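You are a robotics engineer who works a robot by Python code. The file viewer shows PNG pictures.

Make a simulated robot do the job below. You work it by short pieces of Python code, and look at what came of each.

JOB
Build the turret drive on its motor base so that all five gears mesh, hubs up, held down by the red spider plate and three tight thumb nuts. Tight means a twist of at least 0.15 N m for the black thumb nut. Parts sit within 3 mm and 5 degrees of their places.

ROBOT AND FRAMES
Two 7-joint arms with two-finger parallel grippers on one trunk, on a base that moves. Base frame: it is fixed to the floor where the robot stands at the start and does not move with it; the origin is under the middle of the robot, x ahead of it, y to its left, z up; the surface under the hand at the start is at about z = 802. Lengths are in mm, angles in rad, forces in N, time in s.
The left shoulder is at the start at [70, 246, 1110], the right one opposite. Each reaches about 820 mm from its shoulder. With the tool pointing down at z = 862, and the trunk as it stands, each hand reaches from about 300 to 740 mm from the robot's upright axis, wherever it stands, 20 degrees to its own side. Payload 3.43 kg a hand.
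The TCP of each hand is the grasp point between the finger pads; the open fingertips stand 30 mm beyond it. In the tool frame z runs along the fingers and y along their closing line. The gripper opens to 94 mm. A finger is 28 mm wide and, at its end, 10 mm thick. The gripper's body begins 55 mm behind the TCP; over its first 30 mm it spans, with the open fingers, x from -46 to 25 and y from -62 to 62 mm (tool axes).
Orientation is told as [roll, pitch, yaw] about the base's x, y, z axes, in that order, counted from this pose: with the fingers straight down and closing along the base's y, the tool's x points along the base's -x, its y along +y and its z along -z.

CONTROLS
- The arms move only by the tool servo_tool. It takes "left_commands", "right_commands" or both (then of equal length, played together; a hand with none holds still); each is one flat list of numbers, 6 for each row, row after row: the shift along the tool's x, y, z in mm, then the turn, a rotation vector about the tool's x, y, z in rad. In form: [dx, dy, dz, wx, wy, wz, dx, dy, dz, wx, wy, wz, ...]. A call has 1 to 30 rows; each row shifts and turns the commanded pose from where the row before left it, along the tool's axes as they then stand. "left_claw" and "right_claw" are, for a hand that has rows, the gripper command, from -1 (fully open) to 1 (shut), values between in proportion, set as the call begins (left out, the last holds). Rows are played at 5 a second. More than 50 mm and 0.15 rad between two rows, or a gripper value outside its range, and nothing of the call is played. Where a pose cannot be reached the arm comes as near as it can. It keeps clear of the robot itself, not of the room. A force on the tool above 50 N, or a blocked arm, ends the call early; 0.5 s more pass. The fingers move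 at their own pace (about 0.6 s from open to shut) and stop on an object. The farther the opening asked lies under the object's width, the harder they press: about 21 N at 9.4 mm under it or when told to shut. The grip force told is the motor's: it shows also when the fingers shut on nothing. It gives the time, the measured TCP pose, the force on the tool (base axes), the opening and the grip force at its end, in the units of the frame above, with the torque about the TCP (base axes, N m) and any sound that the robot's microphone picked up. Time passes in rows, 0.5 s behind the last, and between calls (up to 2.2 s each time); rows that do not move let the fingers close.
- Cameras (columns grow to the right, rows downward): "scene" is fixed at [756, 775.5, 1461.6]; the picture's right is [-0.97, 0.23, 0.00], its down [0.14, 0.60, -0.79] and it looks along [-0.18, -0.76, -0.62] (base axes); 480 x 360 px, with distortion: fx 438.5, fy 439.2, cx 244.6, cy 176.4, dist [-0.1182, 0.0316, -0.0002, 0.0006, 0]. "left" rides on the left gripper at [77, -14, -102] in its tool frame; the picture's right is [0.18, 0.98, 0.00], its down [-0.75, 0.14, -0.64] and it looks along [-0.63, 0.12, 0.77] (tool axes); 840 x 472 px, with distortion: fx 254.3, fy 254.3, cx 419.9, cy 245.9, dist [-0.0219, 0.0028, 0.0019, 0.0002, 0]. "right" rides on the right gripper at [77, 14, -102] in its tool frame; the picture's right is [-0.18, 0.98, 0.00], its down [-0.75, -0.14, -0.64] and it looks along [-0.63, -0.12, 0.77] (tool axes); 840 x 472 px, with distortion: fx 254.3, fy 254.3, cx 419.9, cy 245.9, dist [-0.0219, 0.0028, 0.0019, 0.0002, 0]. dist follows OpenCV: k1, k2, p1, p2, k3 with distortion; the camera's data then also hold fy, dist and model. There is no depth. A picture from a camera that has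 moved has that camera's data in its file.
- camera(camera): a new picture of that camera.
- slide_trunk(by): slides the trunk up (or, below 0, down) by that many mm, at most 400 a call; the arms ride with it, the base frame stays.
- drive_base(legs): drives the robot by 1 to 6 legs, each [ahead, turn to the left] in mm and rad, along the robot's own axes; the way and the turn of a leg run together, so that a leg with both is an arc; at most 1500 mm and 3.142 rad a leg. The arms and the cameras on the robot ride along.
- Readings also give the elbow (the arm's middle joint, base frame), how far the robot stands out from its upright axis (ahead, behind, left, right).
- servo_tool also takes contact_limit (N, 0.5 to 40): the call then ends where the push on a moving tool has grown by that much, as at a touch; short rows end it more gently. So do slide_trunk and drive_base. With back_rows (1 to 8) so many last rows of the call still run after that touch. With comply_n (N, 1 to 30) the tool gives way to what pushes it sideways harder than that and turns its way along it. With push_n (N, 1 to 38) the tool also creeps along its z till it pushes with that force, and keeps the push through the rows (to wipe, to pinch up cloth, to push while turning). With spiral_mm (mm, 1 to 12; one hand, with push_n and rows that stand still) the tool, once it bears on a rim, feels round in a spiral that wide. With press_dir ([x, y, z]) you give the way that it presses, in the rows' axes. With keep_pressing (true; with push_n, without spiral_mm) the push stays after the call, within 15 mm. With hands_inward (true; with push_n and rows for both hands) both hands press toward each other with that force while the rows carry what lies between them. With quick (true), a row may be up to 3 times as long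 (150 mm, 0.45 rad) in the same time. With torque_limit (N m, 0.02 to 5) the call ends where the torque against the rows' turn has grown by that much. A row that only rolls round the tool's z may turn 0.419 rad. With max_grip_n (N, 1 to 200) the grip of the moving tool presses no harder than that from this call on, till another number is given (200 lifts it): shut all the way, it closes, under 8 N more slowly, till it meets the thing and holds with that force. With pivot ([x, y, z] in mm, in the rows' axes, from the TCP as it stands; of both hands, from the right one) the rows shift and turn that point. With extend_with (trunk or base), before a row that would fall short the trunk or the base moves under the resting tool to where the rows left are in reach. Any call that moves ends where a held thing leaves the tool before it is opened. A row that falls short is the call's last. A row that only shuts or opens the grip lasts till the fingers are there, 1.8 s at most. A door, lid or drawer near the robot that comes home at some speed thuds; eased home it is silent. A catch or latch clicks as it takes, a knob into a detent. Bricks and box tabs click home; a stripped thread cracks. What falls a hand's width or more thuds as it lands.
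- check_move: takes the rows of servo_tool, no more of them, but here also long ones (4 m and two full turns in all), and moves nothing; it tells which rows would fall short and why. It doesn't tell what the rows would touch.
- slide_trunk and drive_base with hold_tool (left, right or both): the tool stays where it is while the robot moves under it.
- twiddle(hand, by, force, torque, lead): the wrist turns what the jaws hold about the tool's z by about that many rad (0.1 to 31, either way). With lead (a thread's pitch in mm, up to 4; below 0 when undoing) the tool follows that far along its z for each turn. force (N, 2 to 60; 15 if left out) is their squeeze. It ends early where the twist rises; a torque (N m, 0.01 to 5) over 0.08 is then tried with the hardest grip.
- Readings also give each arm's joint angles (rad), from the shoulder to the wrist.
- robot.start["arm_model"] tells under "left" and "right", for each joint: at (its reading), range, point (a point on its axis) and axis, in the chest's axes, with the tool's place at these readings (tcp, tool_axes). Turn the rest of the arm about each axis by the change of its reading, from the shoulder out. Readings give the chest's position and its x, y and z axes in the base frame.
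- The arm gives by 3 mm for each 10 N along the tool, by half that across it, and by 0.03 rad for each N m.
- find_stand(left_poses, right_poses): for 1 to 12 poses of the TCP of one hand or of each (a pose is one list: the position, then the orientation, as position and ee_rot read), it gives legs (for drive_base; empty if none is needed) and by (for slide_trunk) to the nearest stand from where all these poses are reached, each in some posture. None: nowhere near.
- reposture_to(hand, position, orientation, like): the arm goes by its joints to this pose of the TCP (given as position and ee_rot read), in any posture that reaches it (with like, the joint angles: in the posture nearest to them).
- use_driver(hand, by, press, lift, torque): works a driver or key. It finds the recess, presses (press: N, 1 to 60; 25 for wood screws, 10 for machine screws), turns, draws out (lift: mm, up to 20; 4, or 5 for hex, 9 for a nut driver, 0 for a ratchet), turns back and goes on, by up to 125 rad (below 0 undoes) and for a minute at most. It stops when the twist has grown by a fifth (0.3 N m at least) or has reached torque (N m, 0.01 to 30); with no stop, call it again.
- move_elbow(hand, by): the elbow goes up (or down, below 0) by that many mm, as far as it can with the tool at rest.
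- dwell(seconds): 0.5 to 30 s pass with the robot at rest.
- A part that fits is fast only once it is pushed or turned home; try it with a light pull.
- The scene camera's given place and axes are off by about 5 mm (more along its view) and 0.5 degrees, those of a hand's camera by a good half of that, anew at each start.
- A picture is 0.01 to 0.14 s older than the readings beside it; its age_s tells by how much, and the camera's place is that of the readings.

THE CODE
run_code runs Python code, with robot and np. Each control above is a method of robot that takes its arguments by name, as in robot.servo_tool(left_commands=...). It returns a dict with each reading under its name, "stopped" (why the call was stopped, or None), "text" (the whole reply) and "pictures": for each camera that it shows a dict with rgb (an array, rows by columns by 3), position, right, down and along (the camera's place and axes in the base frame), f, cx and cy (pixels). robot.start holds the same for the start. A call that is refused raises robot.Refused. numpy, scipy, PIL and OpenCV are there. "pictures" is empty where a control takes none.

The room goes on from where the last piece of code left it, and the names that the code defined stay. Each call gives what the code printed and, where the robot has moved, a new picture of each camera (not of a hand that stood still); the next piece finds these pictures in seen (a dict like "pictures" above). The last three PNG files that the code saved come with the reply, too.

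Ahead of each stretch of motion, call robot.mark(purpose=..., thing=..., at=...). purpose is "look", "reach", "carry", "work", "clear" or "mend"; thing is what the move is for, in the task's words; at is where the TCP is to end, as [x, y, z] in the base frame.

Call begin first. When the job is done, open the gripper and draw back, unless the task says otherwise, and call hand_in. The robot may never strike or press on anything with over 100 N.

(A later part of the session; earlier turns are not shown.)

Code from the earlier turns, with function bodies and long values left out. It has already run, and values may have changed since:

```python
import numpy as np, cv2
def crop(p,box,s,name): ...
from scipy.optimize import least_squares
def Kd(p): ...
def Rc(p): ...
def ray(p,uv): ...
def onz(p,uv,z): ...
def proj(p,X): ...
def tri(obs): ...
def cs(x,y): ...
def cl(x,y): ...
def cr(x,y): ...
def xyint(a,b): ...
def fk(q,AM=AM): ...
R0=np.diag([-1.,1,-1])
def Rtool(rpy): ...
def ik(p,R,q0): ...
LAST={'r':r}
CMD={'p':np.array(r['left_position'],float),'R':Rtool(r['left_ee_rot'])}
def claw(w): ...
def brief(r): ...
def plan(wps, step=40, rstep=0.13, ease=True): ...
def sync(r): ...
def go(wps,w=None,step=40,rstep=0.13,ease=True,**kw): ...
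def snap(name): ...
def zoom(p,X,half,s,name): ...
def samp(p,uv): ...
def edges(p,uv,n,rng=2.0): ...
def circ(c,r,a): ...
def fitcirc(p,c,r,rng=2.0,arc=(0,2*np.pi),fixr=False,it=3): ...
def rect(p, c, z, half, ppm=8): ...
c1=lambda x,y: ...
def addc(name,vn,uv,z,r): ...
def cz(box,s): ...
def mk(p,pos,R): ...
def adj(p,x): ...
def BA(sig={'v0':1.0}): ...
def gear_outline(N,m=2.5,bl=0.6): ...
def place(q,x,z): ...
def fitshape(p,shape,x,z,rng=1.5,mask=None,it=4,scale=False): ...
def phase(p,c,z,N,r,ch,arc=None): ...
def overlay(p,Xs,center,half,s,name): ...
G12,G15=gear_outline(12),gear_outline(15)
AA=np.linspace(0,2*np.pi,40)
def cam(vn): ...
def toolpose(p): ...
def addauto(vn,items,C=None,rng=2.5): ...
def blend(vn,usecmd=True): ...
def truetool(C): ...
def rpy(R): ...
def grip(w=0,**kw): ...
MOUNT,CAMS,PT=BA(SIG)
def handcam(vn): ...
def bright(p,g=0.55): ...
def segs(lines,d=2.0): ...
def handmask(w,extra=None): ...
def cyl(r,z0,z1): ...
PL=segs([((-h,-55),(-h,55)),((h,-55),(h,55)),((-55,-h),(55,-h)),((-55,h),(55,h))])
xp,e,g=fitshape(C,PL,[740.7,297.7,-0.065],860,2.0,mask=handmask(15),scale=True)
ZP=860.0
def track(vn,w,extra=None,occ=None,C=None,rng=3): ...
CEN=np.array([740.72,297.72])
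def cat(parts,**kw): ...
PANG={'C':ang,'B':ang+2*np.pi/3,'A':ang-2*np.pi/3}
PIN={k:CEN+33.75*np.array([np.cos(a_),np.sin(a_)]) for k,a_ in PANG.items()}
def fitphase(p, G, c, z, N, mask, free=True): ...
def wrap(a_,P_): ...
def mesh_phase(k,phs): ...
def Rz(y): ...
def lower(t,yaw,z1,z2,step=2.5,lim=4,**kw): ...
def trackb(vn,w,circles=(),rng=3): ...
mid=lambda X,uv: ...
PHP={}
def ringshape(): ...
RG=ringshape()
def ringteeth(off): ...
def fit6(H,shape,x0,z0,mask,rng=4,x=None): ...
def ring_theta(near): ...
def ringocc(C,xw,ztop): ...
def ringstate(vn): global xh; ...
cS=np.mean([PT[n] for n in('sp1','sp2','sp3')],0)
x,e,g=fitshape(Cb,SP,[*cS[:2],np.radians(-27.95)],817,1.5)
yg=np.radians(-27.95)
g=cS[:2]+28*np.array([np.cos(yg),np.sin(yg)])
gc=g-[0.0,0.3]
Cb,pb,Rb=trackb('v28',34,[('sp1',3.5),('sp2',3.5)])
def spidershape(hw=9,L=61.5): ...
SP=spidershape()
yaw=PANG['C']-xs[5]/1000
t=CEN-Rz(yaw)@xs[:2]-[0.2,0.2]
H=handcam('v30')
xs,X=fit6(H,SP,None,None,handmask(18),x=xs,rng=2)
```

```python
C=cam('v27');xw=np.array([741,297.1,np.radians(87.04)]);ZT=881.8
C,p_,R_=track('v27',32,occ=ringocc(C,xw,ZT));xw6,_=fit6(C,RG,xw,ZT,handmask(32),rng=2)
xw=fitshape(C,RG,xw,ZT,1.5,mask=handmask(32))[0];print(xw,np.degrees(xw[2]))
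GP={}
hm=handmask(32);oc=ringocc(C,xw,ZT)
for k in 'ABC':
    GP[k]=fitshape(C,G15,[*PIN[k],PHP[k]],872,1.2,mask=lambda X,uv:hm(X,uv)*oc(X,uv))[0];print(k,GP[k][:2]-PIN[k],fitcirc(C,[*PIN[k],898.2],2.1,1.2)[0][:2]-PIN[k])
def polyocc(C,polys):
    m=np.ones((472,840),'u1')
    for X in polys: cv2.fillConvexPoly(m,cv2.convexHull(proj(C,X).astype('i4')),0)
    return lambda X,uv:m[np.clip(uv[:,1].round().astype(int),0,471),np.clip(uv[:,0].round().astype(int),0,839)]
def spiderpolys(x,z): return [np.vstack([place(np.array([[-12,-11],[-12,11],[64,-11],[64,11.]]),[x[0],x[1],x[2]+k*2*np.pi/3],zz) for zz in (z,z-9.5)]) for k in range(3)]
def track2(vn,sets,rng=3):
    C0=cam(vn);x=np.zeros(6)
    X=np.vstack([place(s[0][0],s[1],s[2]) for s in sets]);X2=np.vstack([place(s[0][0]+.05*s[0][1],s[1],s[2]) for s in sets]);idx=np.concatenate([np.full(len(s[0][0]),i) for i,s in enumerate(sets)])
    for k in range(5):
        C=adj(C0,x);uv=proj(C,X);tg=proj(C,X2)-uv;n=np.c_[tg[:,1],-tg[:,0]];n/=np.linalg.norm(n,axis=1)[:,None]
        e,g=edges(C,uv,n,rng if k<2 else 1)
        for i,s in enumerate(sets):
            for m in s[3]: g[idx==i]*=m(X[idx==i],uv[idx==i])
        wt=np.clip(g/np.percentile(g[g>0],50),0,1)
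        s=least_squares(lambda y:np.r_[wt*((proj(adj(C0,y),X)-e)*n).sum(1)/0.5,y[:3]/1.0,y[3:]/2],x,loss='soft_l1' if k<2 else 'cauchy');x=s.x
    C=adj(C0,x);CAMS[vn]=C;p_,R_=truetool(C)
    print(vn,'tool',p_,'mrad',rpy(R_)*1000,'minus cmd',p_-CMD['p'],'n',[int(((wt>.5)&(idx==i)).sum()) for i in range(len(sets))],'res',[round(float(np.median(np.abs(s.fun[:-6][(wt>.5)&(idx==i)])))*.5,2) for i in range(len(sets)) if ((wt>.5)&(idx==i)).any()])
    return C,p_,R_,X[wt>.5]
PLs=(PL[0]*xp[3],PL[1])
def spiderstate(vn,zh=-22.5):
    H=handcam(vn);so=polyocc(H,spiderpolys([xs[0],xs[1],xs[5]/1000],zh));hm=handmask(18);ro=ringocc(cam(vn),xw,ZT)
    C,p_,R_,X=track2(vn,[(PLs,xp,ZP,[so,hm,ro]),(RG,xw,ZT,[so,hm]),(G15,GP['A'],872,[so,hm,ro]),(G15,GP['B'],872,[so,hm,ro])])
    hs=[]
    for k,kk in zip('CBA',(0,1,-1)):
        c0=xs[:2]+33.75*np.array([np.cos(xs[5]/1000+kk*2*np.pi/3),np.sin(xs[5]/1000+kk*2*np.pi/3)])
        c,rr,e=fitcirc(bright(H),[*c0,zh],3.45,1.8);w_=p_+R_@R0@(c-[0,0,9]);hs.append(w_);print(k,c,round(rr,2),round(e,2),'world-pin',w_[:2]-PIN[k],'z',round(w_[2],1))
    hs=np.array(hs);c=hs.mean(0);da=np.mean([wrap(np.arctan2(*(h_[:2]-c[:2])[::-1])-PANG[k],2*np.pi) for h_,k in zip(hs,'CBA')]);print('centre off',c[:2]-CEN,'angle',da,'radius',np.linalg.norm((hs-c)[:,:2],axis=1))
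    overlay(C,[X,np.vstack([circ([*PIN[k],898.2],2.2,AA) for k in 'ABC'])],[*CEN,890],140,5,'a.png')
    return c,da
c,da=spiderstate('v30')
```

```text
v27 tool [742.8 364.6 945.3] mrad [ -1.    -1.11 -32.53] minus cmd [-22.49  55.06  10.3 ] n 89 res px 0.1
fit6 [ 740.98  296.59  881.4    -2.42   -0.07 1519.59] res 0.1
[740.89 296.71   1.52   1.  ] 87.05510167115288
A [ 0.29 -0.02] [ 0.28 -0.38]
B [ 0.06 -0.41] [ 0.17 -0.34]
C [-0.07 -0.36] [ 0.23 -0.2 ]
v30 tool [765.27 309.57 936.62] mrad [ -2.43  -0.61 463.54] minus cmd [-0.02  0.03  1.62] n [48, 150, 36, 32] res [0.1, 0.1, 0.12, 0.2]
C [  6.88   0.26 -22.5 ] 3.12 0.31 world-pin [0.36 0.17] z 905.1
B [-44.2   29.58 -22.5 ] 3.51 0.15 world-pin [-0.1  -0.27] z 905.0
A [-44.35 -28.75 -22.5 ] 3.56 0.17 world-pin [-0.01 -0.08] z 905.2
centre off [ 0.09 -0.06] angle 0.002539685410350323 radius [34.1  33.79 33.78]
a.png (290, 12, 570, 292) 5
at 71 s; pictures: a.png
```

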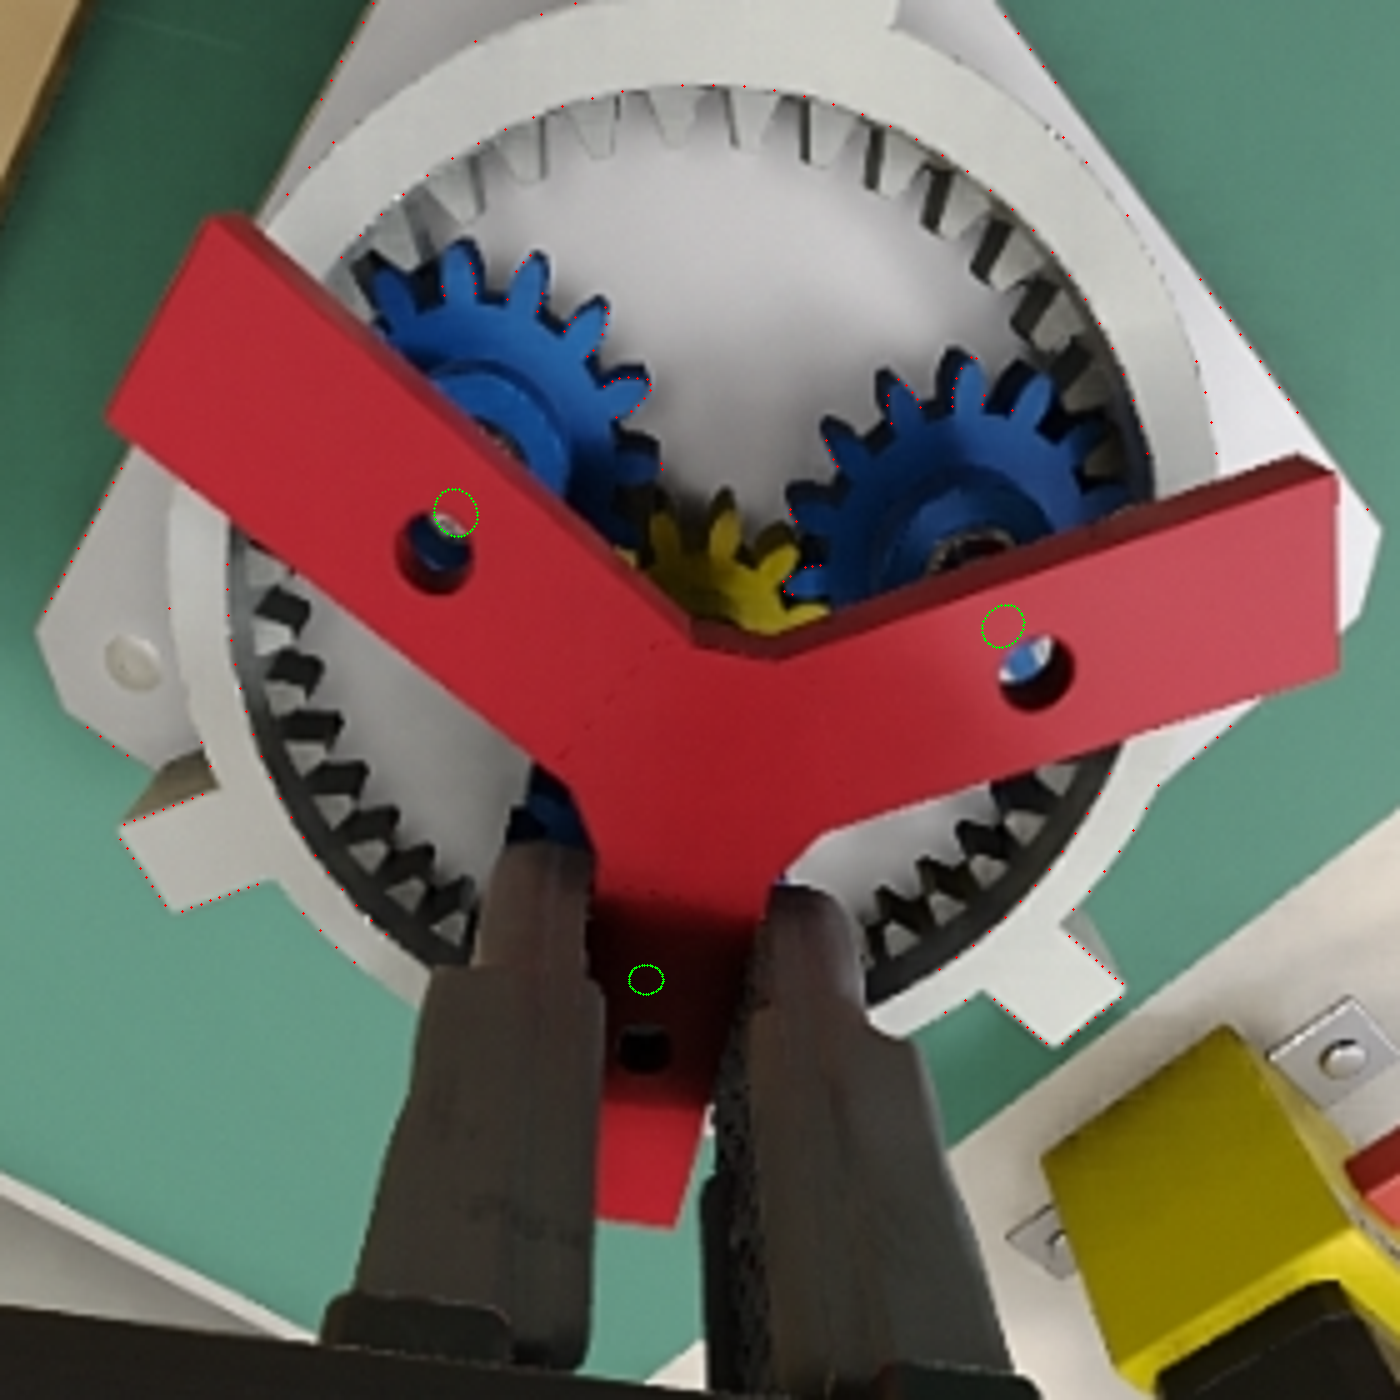

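```python
t=t+[0.12,-0.18]
r=lower(t,yaw-0.002,932,912.0,step=2.0,lim=4)
snap('v31');blend('v31',False);c,da=spiderstate('v31')
```

```text
t 74.5 pos [767.4, 310.9, 914.8] rot [0.001, 0.003, 0.459] F [0.2, 0.8, 2.7] T [0.02, 0.14, -0.03] w 18.5 g 21.3 q [2.388, 0.585, -1.136, 1.41, 0.888, -1.168, 0.031] stopped: None
   > left joints allow a turn about the tool's z of: [3.491, -2.967]
v31 tool [764.79 309.33 914.11] mrad [  1.13   2.5  462.6 ] minus cmd [-0.62 -0.03  2.11] n [42, 156, 66, 35] res [0.1, 0.17, 0.17, 0.18]
C [  6.93  -0.54 -22.5 ] 3.72 0.3 world-pin [ 0.16 -0.71] z 882.6
B [-44.56  29.49 -22.5 ] 3.26 0.32 world-pin [-0.99 -0.64] z 882.8
A [-44.8  -28.96 -22.5 ] 3.11 0.33 world-pin [-0.98 -0.63] z 882.7
centre off [-0.6  -0.66] angle -0.005404477457961428 radius [34.41 34.08 33.75]
a.png (290, 28, 570, 308) 5
at 75 s; pictures: scene, left, a.png
```

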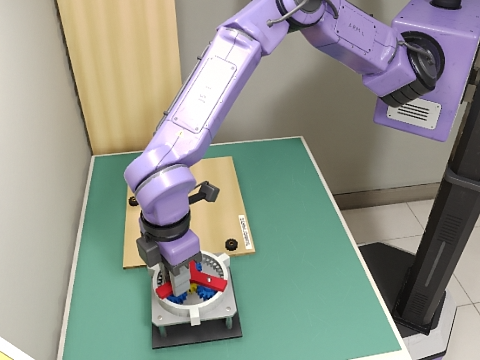

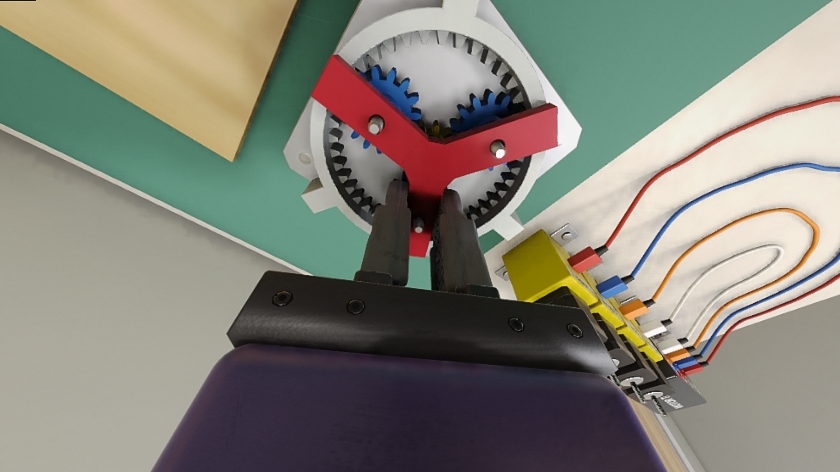

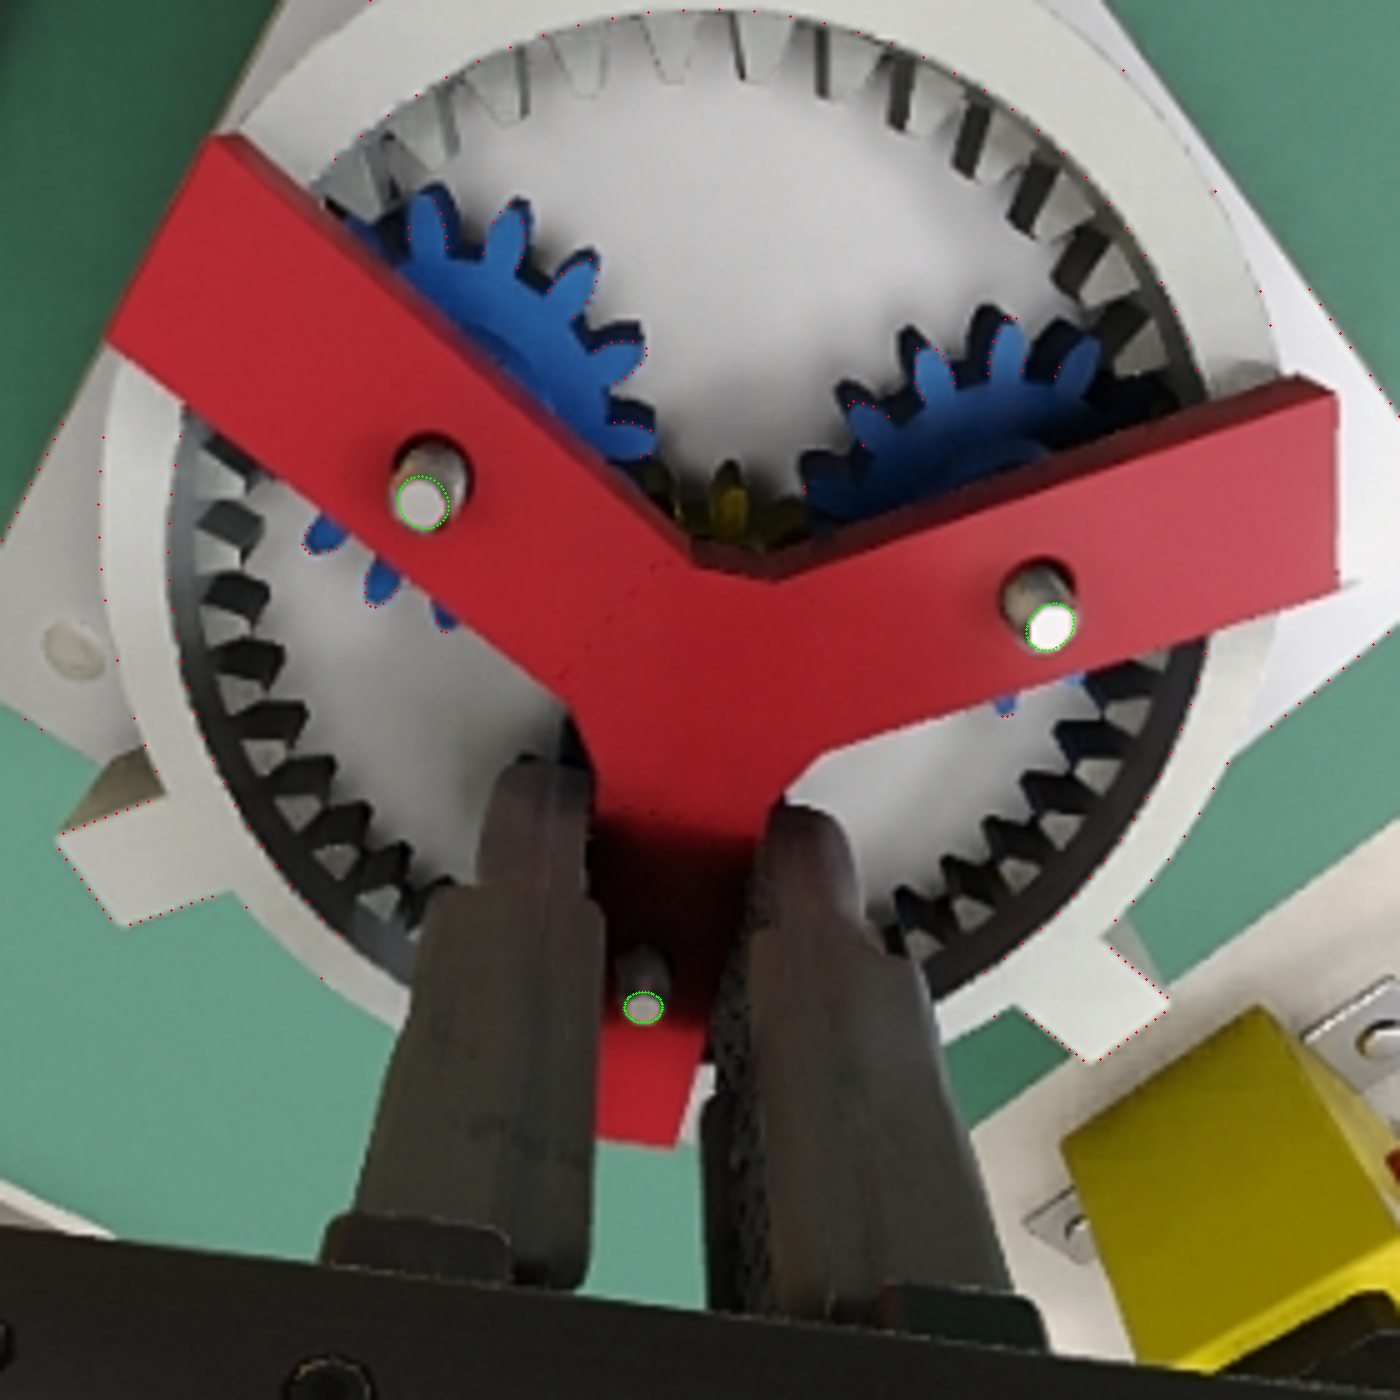

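```python
robot.mark(purpose="clear",thing="red spider plate",at=[*t,945])
grip(27)
r=go([([*t,946],yaw)],step=25)
snap('v32');blend('v32')
ZS=891.8;xsw=np.array([740.3,297.3,PANG['C']])
def asmtrack(vn,w,extra=None,more=(),spider=True):
    C0=cam(vn);so=polyocc(C0,spiderpolys(xsw,ZS));hm=handmask(w,extra);ro=ringocc(C0,xw,ZT)
    no=polyocc(C0,[np.vstack([circ([*PIN[k],z],15 if k in more else 5.5,AA) for z in (890,907 if k in more else 900)]) for k in 'ABC'])
    sets=[(PLs,xp,ZP,[so,hm,ro,no]),(RG,xw,ZT,[so,hm,no])]+([(SP,xsw,ZS,[hm,no])] if spider else [])
    return track2(vn,sets)
C,p_,R_,X=asmtrack('v32',27,spider=False)
STUD={}
for k in 'ABC':
    STUD[k]=fitcirc(C,[*PIN[k],898.2],2.1,1.2)[0][:2];print(k,STUD[k]-PIN[k])
no=polyocc(C,[np.vstack([circ([*PIN[k],z],5.5,AA) for z in (890,900)]) for k in 'ABC']);hm=handmask(27)
fit6(C,SP,xsw,ZS,lambda X,uv:no(X,uv)*hm(X,uv),rng=2)
xsw=fitshape(C,SP,xsw,ZS,1.5,mask=lambda X,uv:no(X,uv)*hm(X,uv))[0][:3];print(xsw,np.degrees(xsw[2]))
yg=0.7;g=PT['nut1'][:2];gc=g-[0.5,0.5]
robot.mark(purpose="reach",thing="black thumb nut",at=[*g,841.5])
r=go([([690,225,948],0.6),([gc[0]+3,gc[1]+3,905],yg),([*gc,865],yg),([*gc,841],yg)],w=38,step=34)
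snap('v33');blend('v33');Cb,pb,Rb=trackb('v33',38);hb=R0@Rb.T@(PT['nut1']-pb);print(hb)
H=handcam('v33');c=fitcirc(H,hb,4.3,1.5);print(c,fitcirc(H,c[0],2.8,1.0),fitcirc(H,c[0],12,2.0,arc=(-1.5,1.5)))
overlay(bright(H),[circ(c[0],c[1],AA),circ(c[0],12.5,AA),circ(c[0]-[0,0,13.4],12.5,AA)],hb,50,10,'a.png')
```

```text
t 75.1 pos [766.9, 309.6, 913.7] rot [0.001, 0.003, 0.459] F [0.1, -0.5, 0.0] T [0.03, 0.01, -0.04] w 26.4 g 0.1 q [2.386, 0.588, -1.134, 1.408, 0.888, -1.166, 0.031] stopped: None
   > left joints allow a turn about the tool's z of: [3.491, -2.967]
t 76.4 pos [765.5, 310.6, 945.2] rot [0.001, 0.003, 0.459] F [-0.6, 0.4, 0.3] T [0.0, 0.02, 0.01] w 26.4 g 0.0 q [2.442, 0.548, -1.18, 1.405, 0.88, -1.239, 0.072] stopped: None
   > left joints allow a turn about the tool's z of: [3.491, -2.967]
v32 tool [764.92 309.86 946.08] mrad [  1.92   1.78 462.45] minus cmd [-0.49  0.5   0.08] n [66, 151] res [0.1, 0.1]
A [ 0.28 -0.1 ]
B [-0.02  0.16]
C [0.29 0.24]
fit6 [739.2  297.17 893.83 -55.58 -13.8  456.79] res 0.18
[740.11 297.2    0.47] 26.756960812663184
t 78.6 pos [646.2, 180.0, 842.3] rot [0.002, -0.001, 0.701] F [-0.1, 0.5, -0.2] T [-0.01, -0.02, 0.01] w 37.4 g 0.1 q [2.409, 0.255, -0.925, 2.086, 1.045, -0.674, -0.026] stopped: None
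   > left joints allow a turn about the tool's z of: [4.014, -3.142]
v33 tool [646.53 179.26 841.89] mrad [  1.8   -1.63 702.04] n 68 res px 0.08
[  1.1   -1.26 -21.05]
(array([  0.92,  -1.41, -21.05]), np.float64(3.8837507506550843), 0.40884919704710604) (array([  1.52,  -1.38, -21.05]), np.float64(3.4673019195831407), 0.10171416784034192) (array([  0.84,  -1.3 , -21.05]), np.float64(12.357094729501057), 0.5221327446309325)
a.png (368, 165, 468, 265) 10
at 79 s; pictures: scene, left, a.png
```

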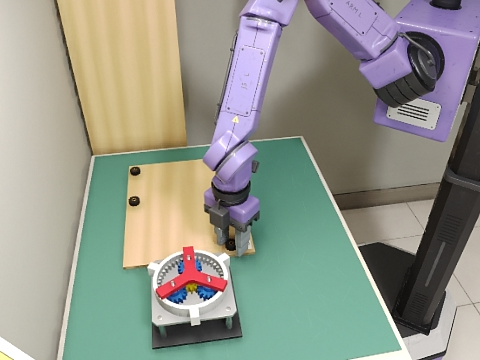

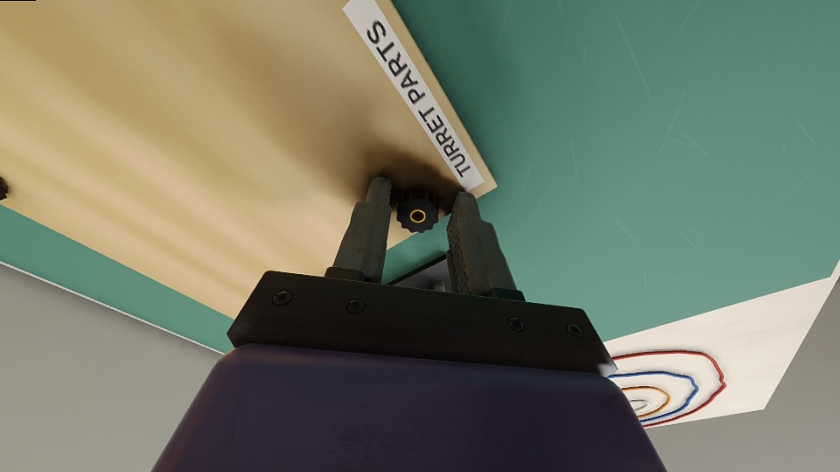

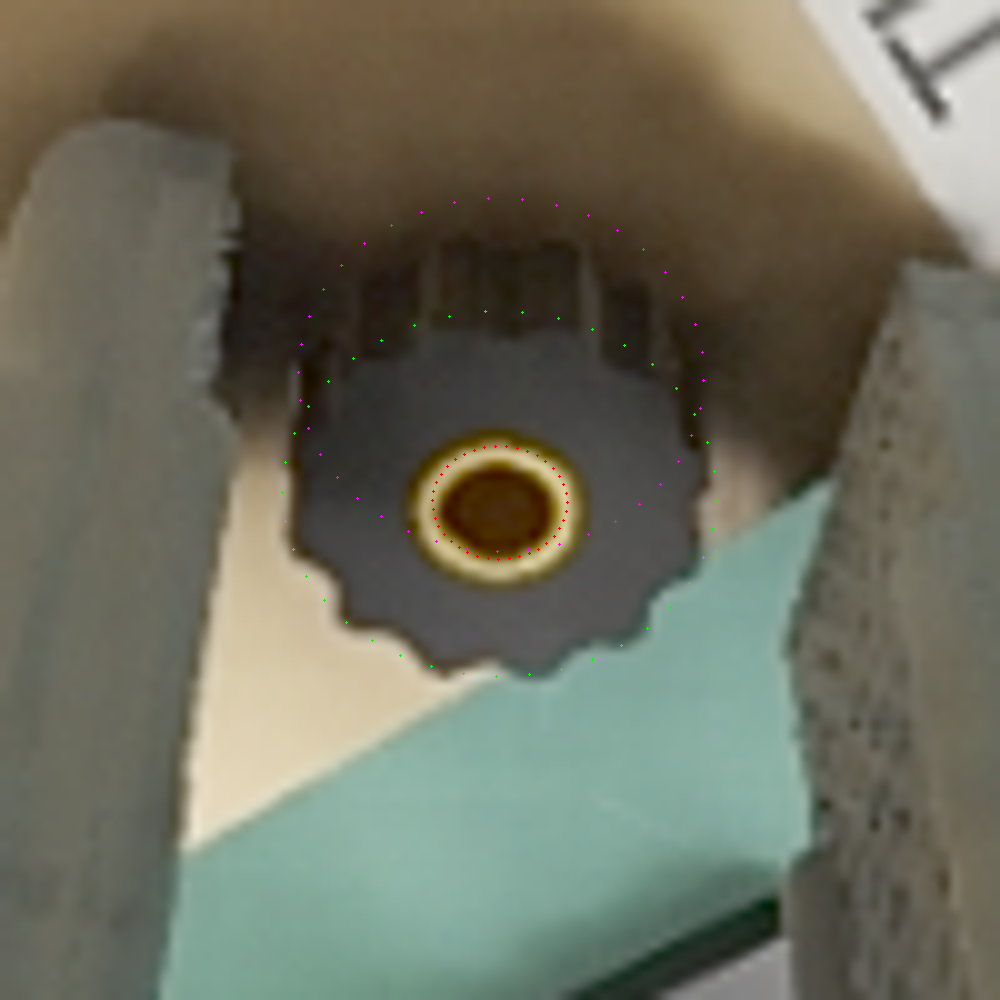

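```python
def nutc(H,c0):
    c=np.array(c0,float)
    for k in range(3):
        g_=np.arange(-7,7.01,0.2);X,Y=np.meshgrid(g_,g_,indexing='ij');m=X**2+Y**2<49
        P_=np.c_[X[m]+c[0],Y[m]+c[1],np.full(m.sum(),c[2])];v=samp(H,proj(H,P_));w=np.clip(v[:,0]-v[:,2]-8,0,None)*(v[:,1]>v[:,2])
        c[:2]=(P_[:,:2]*w[:,None]).sum(0)/w.sum()
    a_=np.linspace(0,2*np.pi,48,endpoint=False);rs=np.arange(2.8,5.6,0.05)
    for k in range(2):
        v=np.array([samp(H,proj(H,circ(c,r_,a_)))@[.5,.5,0] for r_ in rs]);w=np.clip(v-(0.5*v.max(0)+0.5*v.min(0)),0,None);rr=(w*rs[:,None]).sum(0)/w.sum(0)
        s=least_squares(lambda y:y[0]*np.cos(a_)+y[1]*np.sin(a_)+y[2]-rr,[0,0,4],loss='soft_l1',f_scale=.15);c[:2]+=s.x[:2]
    print('nut',c,'r',round(s.x[2],2),'rms',round(float(np.std(s.fun)),2));return c
cn=nutc(H,hb);gc2=gc+Rz(yg)@cn[:2]
rows,p,R=plan([([*gc2,841],yg)],ease=False)
r=go([([*gc2,841],yg)],ease=False);grip(0)
snap('v34');blend('v34');cn=nutc(handcam('v34'),[0,0,hb[2]])
STUD={k:PIN[k]+np.array(d_) for k,d_ in dict(A=(.2,-.1),B=(.05,0),C=(.25,.1)).items()}
yaw=0.7;t=STUD['B']-Rz(yaw)@cn[:2]
robot.mark(purpose="carry",thing="black thumb nut",at=[*t,932])
r=go([([*gc2,885],yg),([660,205,940],yg),([700,290,955],yaw),([*t,949],yaw),([*t,937],yaw)],step=34)
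snap('v35');blend('v35');C,p_,R_,X=asmtrack('v35',25,cyl(14,20,36));cn=nutc(handcam('v35'),cn)
d=STUD['B']-(p_+R_@R0@(cn-[0,0,13]))[:2];print('off',d)
overlay(bright(C),[X],[*CEN,890],110,6,'a.png')
```

```text
nut [  1.56  -1.41 -21.05] r 3.99 rms 0.05
t 79.2 pos [650.1, 178.0, 842.9] rot [0.0, -0.003, 0.701] F [1.2, -0.5, 1.0] T [0.03, 0.0, -0.01] w 37.4 g 0.0 q [2.405, 0.257, -0.923, 2.079, 1.045, -0.675, -0.023] stopped: None
   > left joints allow a turn about the tool's z of: [4.014, -3.142]
t 79.8 pos [649.2, 178.8, 842.2] rot [0.0, -0.001, 0.701] F [0.3, -0.2, 1.0] T [0.0, 0.02, 0.0] w 23.6 g 21.1 q [2.405, 0.255, -0.923, 2.079, 1.044, -0.679, -0.019] stopped: None
   > left joints allow a turn about the tool's z of: [4.014, -3.142]
nut [  0.62   0.23 -21.05] r 4.05 rms 0.04
t 82.3 pos [714.1, 317.1, 938.6] rot [0.0, -0.003, 0.701] F [0.0, -0.1, 0.0] T [0.02, 0.0, 0.04] w 23.6 g 21.0 q [2.482, 0.459, -1.26, 1.639, 0.925, -1.131, 0.126] stopped: None
   > left joints allow a turn about the tool's z of: [3.491, -2.967]
v35 tool [713.21 316.32 938.13] mrad [  0.77  -3.03 701.34] minus cmd [0.83 0.42 1.13] n [89, 151, 42] res [0.17, 0.1, 0.3]
nut [  0.62   0.25 -21.05] r 4.06 rms 0.05
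off [-0.87 -0.52]
a.png (260, 85, 480, 305) 6
at 82 s; pictures: scene, left, a.png
```

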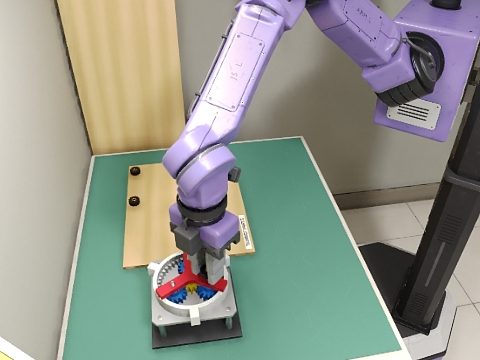

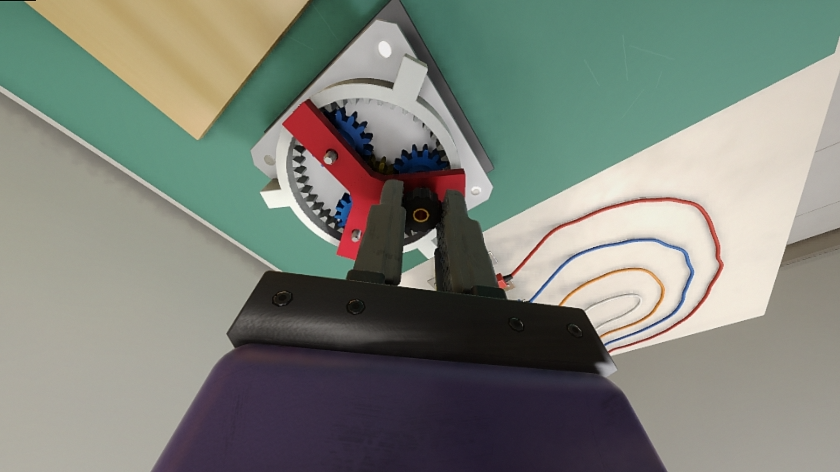

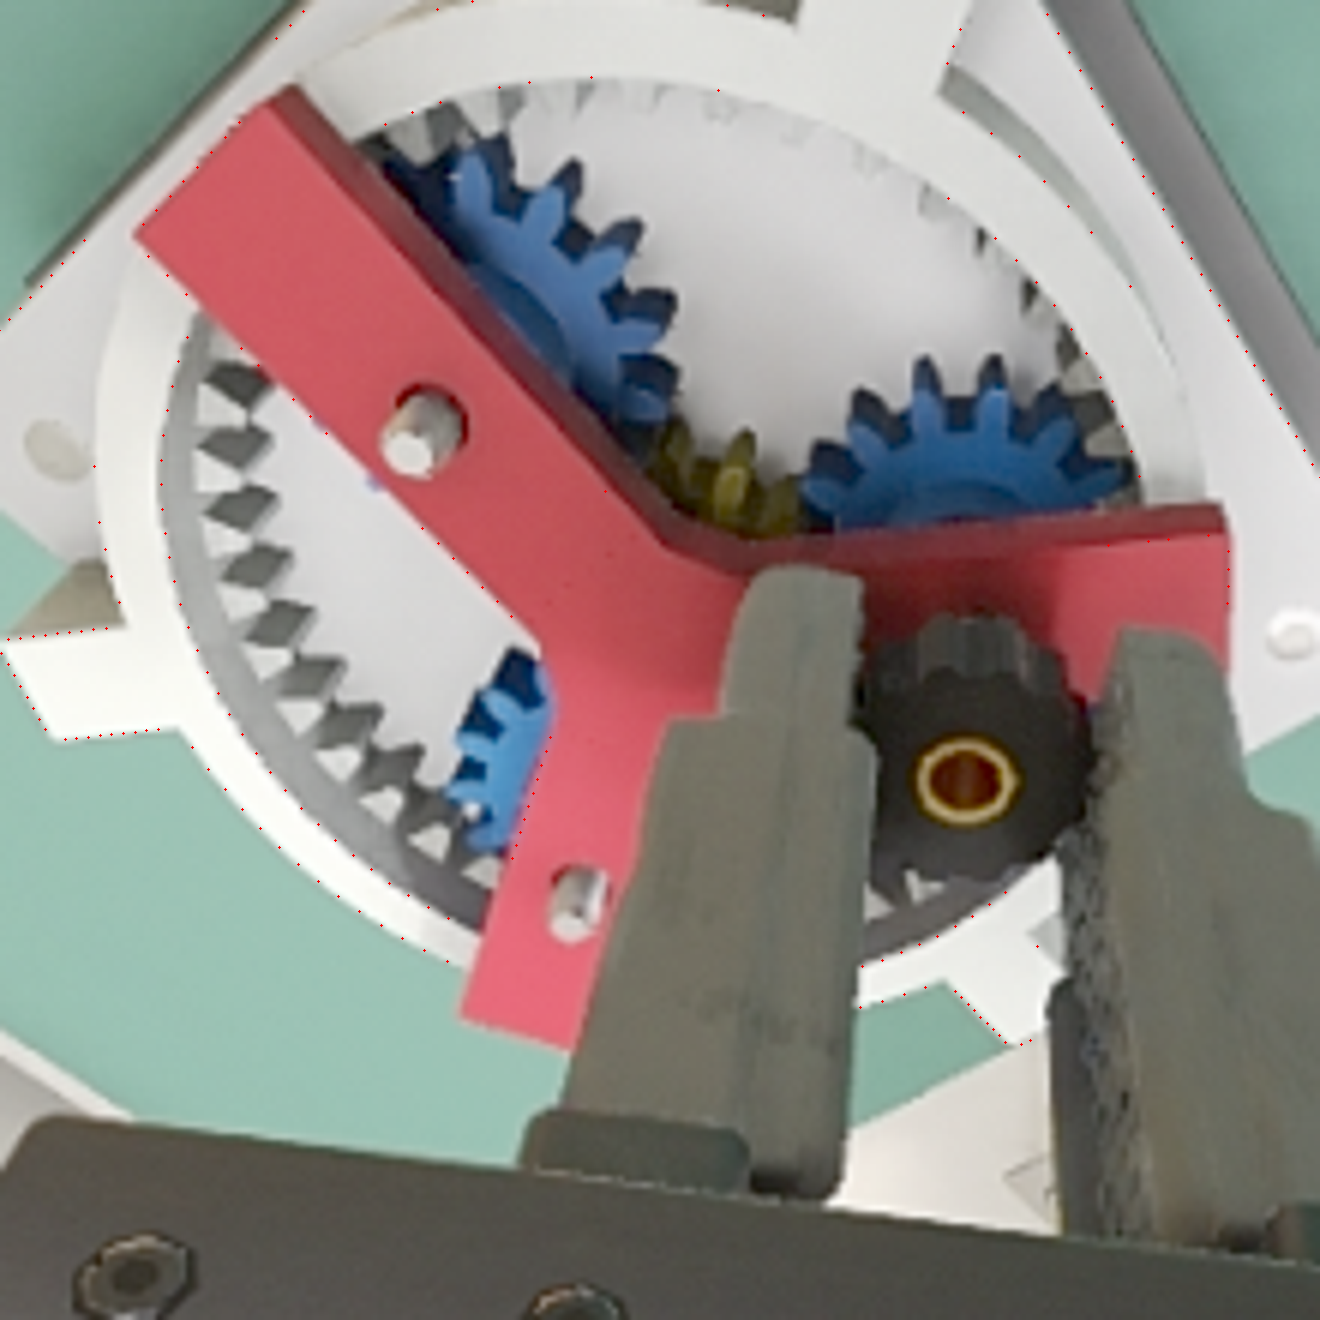

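```python
t=t+d
r=lower(t,yaw,934.5,927,step=1.5,lim=4)
snap('v36');blend('v36',False);C,p_,R_,X=asmtrack('v36',25,cyl(14,20,36));cn=nutc(handcam('v36'),cn)
nb=p_+R_@R0@(cn-[0,0,13.4]);print('nut bottom',nb,nb[:2]-STUD['B'])
```

```text
t 84.4 pos [712.9, 316.3, 929.4] rot [-0.004, -0.004, 0.701] F [2.6, 0.9, 1.6] T [-0.04, -0.1, -0.01] w 23.6 g 20.7 q [2.477, 0.469, -1.25, 1.649, 0.925, -1.103, 0.108] stopped: stopped in row 7 (left hand): the force on the tool changed by as much as was asked; the commanded pose now lies on the row's line, as far along as the tool got
   > left joints allow a turn about the tool's z of: [3.491, -2.967]
   > stopped in row 7 (left hand): the force on the tool changed by as much as was asked; the commanded pose now lies on the row's line, as far along as the tool got
v36 tool [712.43 316.04 929.06] mrad [ -2.24  -2.91 699.72] minus cmd [0.92 0.67 0.26] n [85, 152, 38] res [0.17, 0.1, 0.3]
nut [  0.88   0.22 -21.05] r 4.04 rms 0.06
nut bottom [713.08 316.79 894.62] [0.38 0.32]
at 84 s; pictures: scene, left
```

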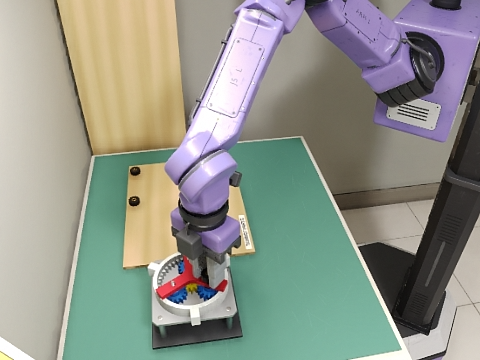

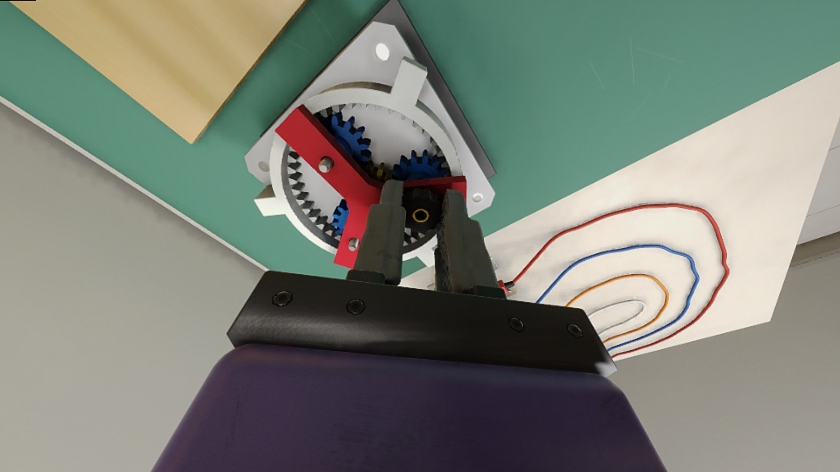

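```python
robot.mark(purpose="work",thing="black thumb nut",at=[*STUD['B'],926])
r=robot.twiddle(hand='left',by=31,force=15,torque=0.26,lead=1.0);LAST['r']=r;brief(r);sync(r)
snap('v37');blend('v37',False);C,p_,R_,X=asmtrack('v37',r['left_width'],more='B')
def nutz(C,k,z0):
    c=nutc(C,[*STUD[k],z0]);o=C['position'];v=c-o;s=((STUD[k]-o[:2])@v[:2])/(v[:2]@v[:2]);P_=o+s*v;print('nut',k,'top z',round(P_[2],2),'side',P_[:2]-STUD[k]);return P_[2]
nutz(C,'B',905.5)
overlay(bright(C),[X],[*CEN,890],110,6,'a.png')
```

```text
t 147.9 pos [713.2, 317.2, 924.7] rot [0.0, 0.008, 0.399] F [0.4, 0.1, 0.4] T [0.02, 0.02, 0.01] w 37.3 g 0.1 q [2.519, 0.497, -1.225, 1.634, 0.841, -1.084, -0.145] stopped: the twist at the wrist rose to the torque asked for
   > fingers rolled: 25.36
   > strokes: 11
   > stopped: the twist at the wrist rose to the torque asked for
v37 tool [713.04 315.99 925.28] mrad [  1.69   9.46 397.57] minus cmd [-0.16 -1.21  0.58] n [86, 143, 24] res [0.1, 0.1, 0.2]
nut [712.4 316.2 905.5] r 3.98 rms 0.05
nut B top z 904.86 side [ 0.03 -0.04]
a.png (263, 109, 483, 329) 6
at 148 s; pictures: scene, left, a.png
```

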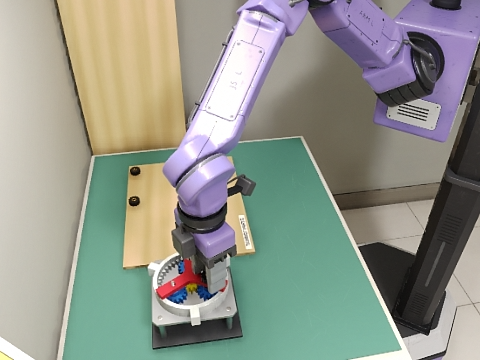

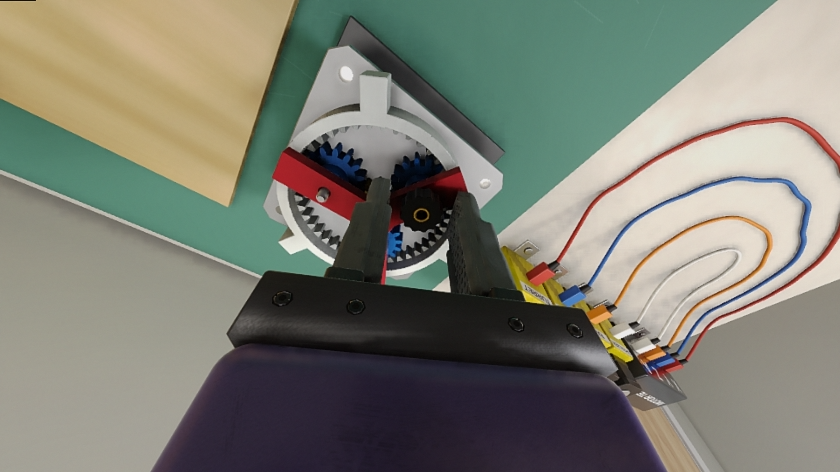

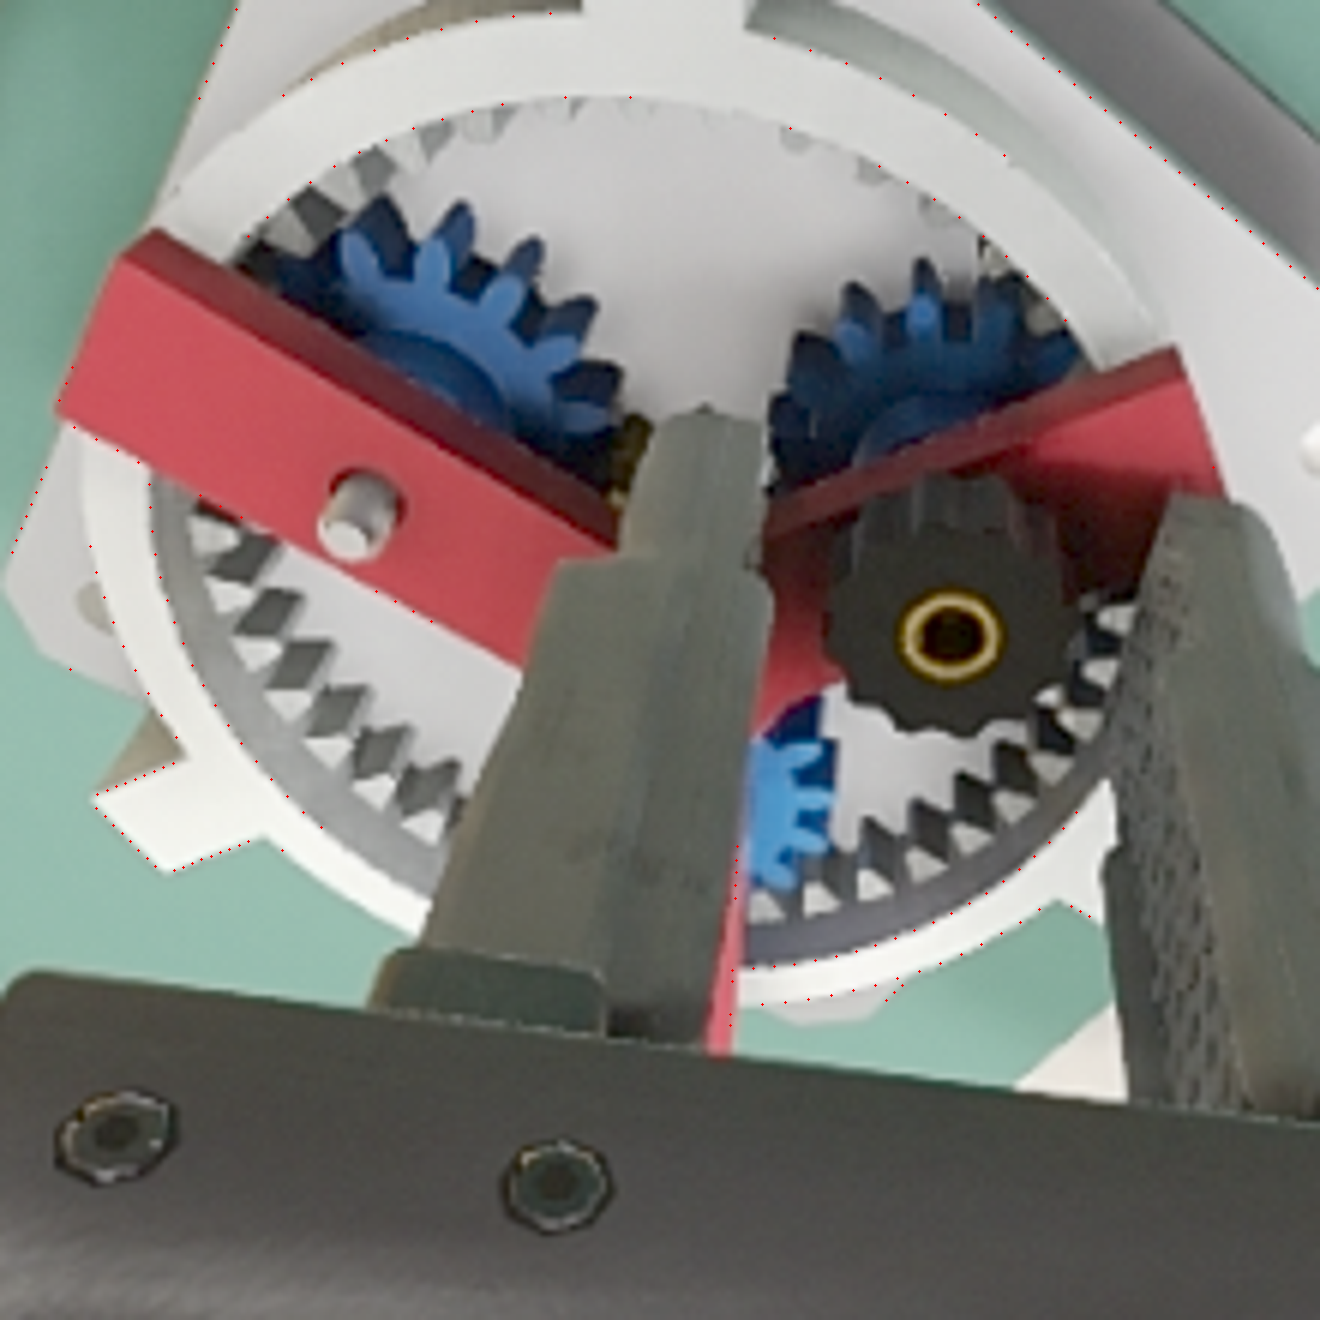

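```python
CMD['p']=p_-[0.5,0.3,0.5];CMD['R']=Rtool([0,0,0.398]);t=CMD['p'][:2].copy()
robot.mark(purpose="clear",thing="black thumb nut",at=[*t,955])
r=go([([*t,955],0.398)],step=25)
e_=np.array(r['left_ee_rot']);
if np.abs(e_[:2]).max()>0.006: CMD['R']=Rtool(e_);print('resync',e_)
yg=0.0;g=PT['nut3'][:2];gc=g-[0.3,0.3]
wps=[([750,225,958],0.3),([825,25,905],0.03),([*gc,868],yg),([*gc,841],yg)]
ck=robot.check_move(left_commands=plan(wps)[0])['text'];print(ck)
if ck.startswith('every'):
    robot.mark(purpose="reach",thing="black thumb nut",at=[*g,841.5])
    r=go(wps,step=36)
    snap('v38');blend('v38');Cb,pb,Rb=trackb('v38',38);hb=R0@Rb.T@(PT['nut3']-pb);print(hb)
    cn=nutc(handcam('v38'),hb)
```

```text
t 149.1 pos [712.4, 318.2, 956.5] rot [0.001, 0.008, 0.399] F [-0.8, 0.4, -0.4] T [0.04, -0.01, -0.02] w 37.3 g 0.1 q [2.56, 0.452, -1.265, 1.628, 0.833, -1.159, -0.103] stopped: None
   > left joints allow a turn about the tool's z of: [3.142, -3.142]
resync [0.   0.01 0.4 ]
every row is in reach
t 152.0 pos [833.1, 3.1, 842.3] rot [-0.004, 0.001, 0.006] F [-0.3, -0.3, -0.1] T [-0.02, -0.02, -0.02] w 37.3 g 0.0 q [2.012, 0.251, -0.63, 1.183, 0.887, -1.121, 0.195] stopped: None
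   > left joints allow a turn about the tool's z of: [4.014, -2.793]
code15:16: RuntimeWarning: invalid value encountered in cast
  return lambda X,uv:m[np.clip(uv[:,1].round().astype(int),0,471),np.clip(uv[:,0].round().astype(int),0,839)]
v38 tool [832.52   2.46 841.83] mrad [-3.06 -0.21  6.62] n 97 res px 0.09
[  0.44  -0.5  -20.99]
nut [  1.05  -0.46 -20.99] r 3.99 rms 0.07
at 152 s; pictures: scene, left
```

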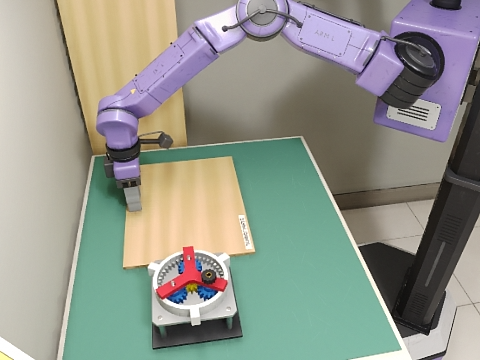

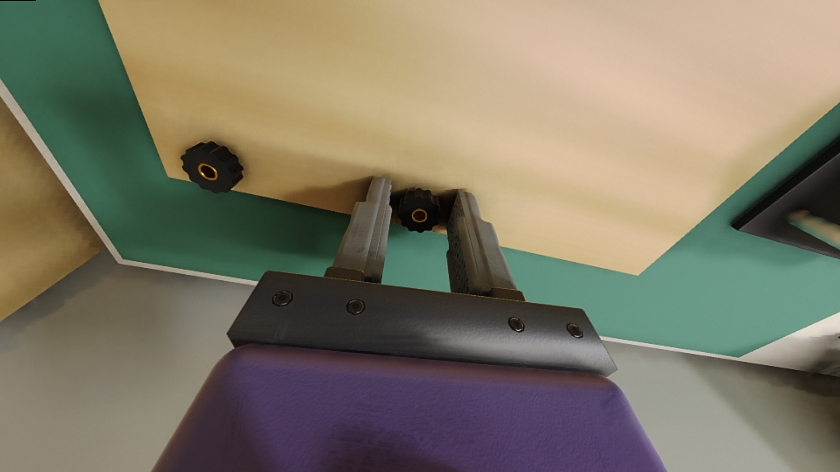

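```python
import warnings;warnings.filterwarnings('ignore')
gc2=gc+Rz(yg)@cn[:2]
r=go([([*gc2,841],yg)],ease=False);grip(0)
snap('v39');blend('v39');cn=nutc(handcam('v39'),[0,0,hb[2]])
yaw=0.5;t=STUD['C']-Rz(yaw)@cn[:2]-[0.3,0.5]
robot.mark(purpose="carry",thing="black thumb nut",at=[*t,929])
r=go([([*gc2,880],yg),([822,70,935],0.12),([778,275,958],yaw-0.03),([*t,950],yaw),([*t,936.5],yaw)],step=38)
snap('v40');blend('v40');C,p_,R_,X=asmtrack('v40',25,cyl(14,20,36),more='B');cn=nutc(handcam('v40'),cn)
d=STUD['C']-(p_+R_@R0@(cn-[0,0,13]))[:2];print('off',d)
nutz(C,'B',905)
overlay(bright(C),[X],[*CEN,890],120,5,'a.png')
```

```text
t 152.5 pos [833.4, 2.9, 842.6] rot [-0.004, 0.001, 0.006] F [-0.6, 0.0, -0.7] T [0.06, 0.0, -0.01] w 37.3 g 0.0 q [2.014, 0.251, -0.63, 1.183, 0.887, -1.119, 0.195] stopped: None
   > left joints allow a turn about the tool's z of: [4.014, -2.793]
t 153.0 pos [832.9, 1.8, 842.6] rot [-0.004, 0.0, -0.005] F [-0.1, 0.4, 0.0] T [0.0, 0.02, -0.03] w 23.7 g 20.5 q [2.014, 0.25, -0.628, 1.183, 0.885, -1.119, 0.188] stopped: None
   > left joints allow a turn about the tool's z of: [4.014, -2.793]
nut [  0.5    0.1  -20.99] r 4.02 rms 0.06
t 156.1 pos [770.8, 313.5, 936.5] rot [-0.002, 0.002, 0.498] F [-0.2, -0.7, 0.2] T [-0.01, 0.01, 0.0] w 23.7 g 21.2 q [2.428, 0.578, -1.161, 1.374, 0.871, -1.23, 0.113] stopped: None
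   > left joints allow a turn about the tool's z of: [3.491, -2.967]
v40 tool [770.78 311.96 936.29] mrad [  2.06   0.99 496.05] minus cmd [ 0.23  0.04 -0.21] n [50, 143, 51] res [0.2, 0.1, 0.23]
nut [  0.54   0.1  -20.99] r 4.02 rms 0.05
off [0.1 0.4]
nut [712.71 316.4  905.  ] r 3.88 rms 0.17
nut B top z 904.84 side [ 0.01 -0.  ]
a.png (314, 22, 554, 262) 5
at 156 s; pictures: scene, left, a.png
```

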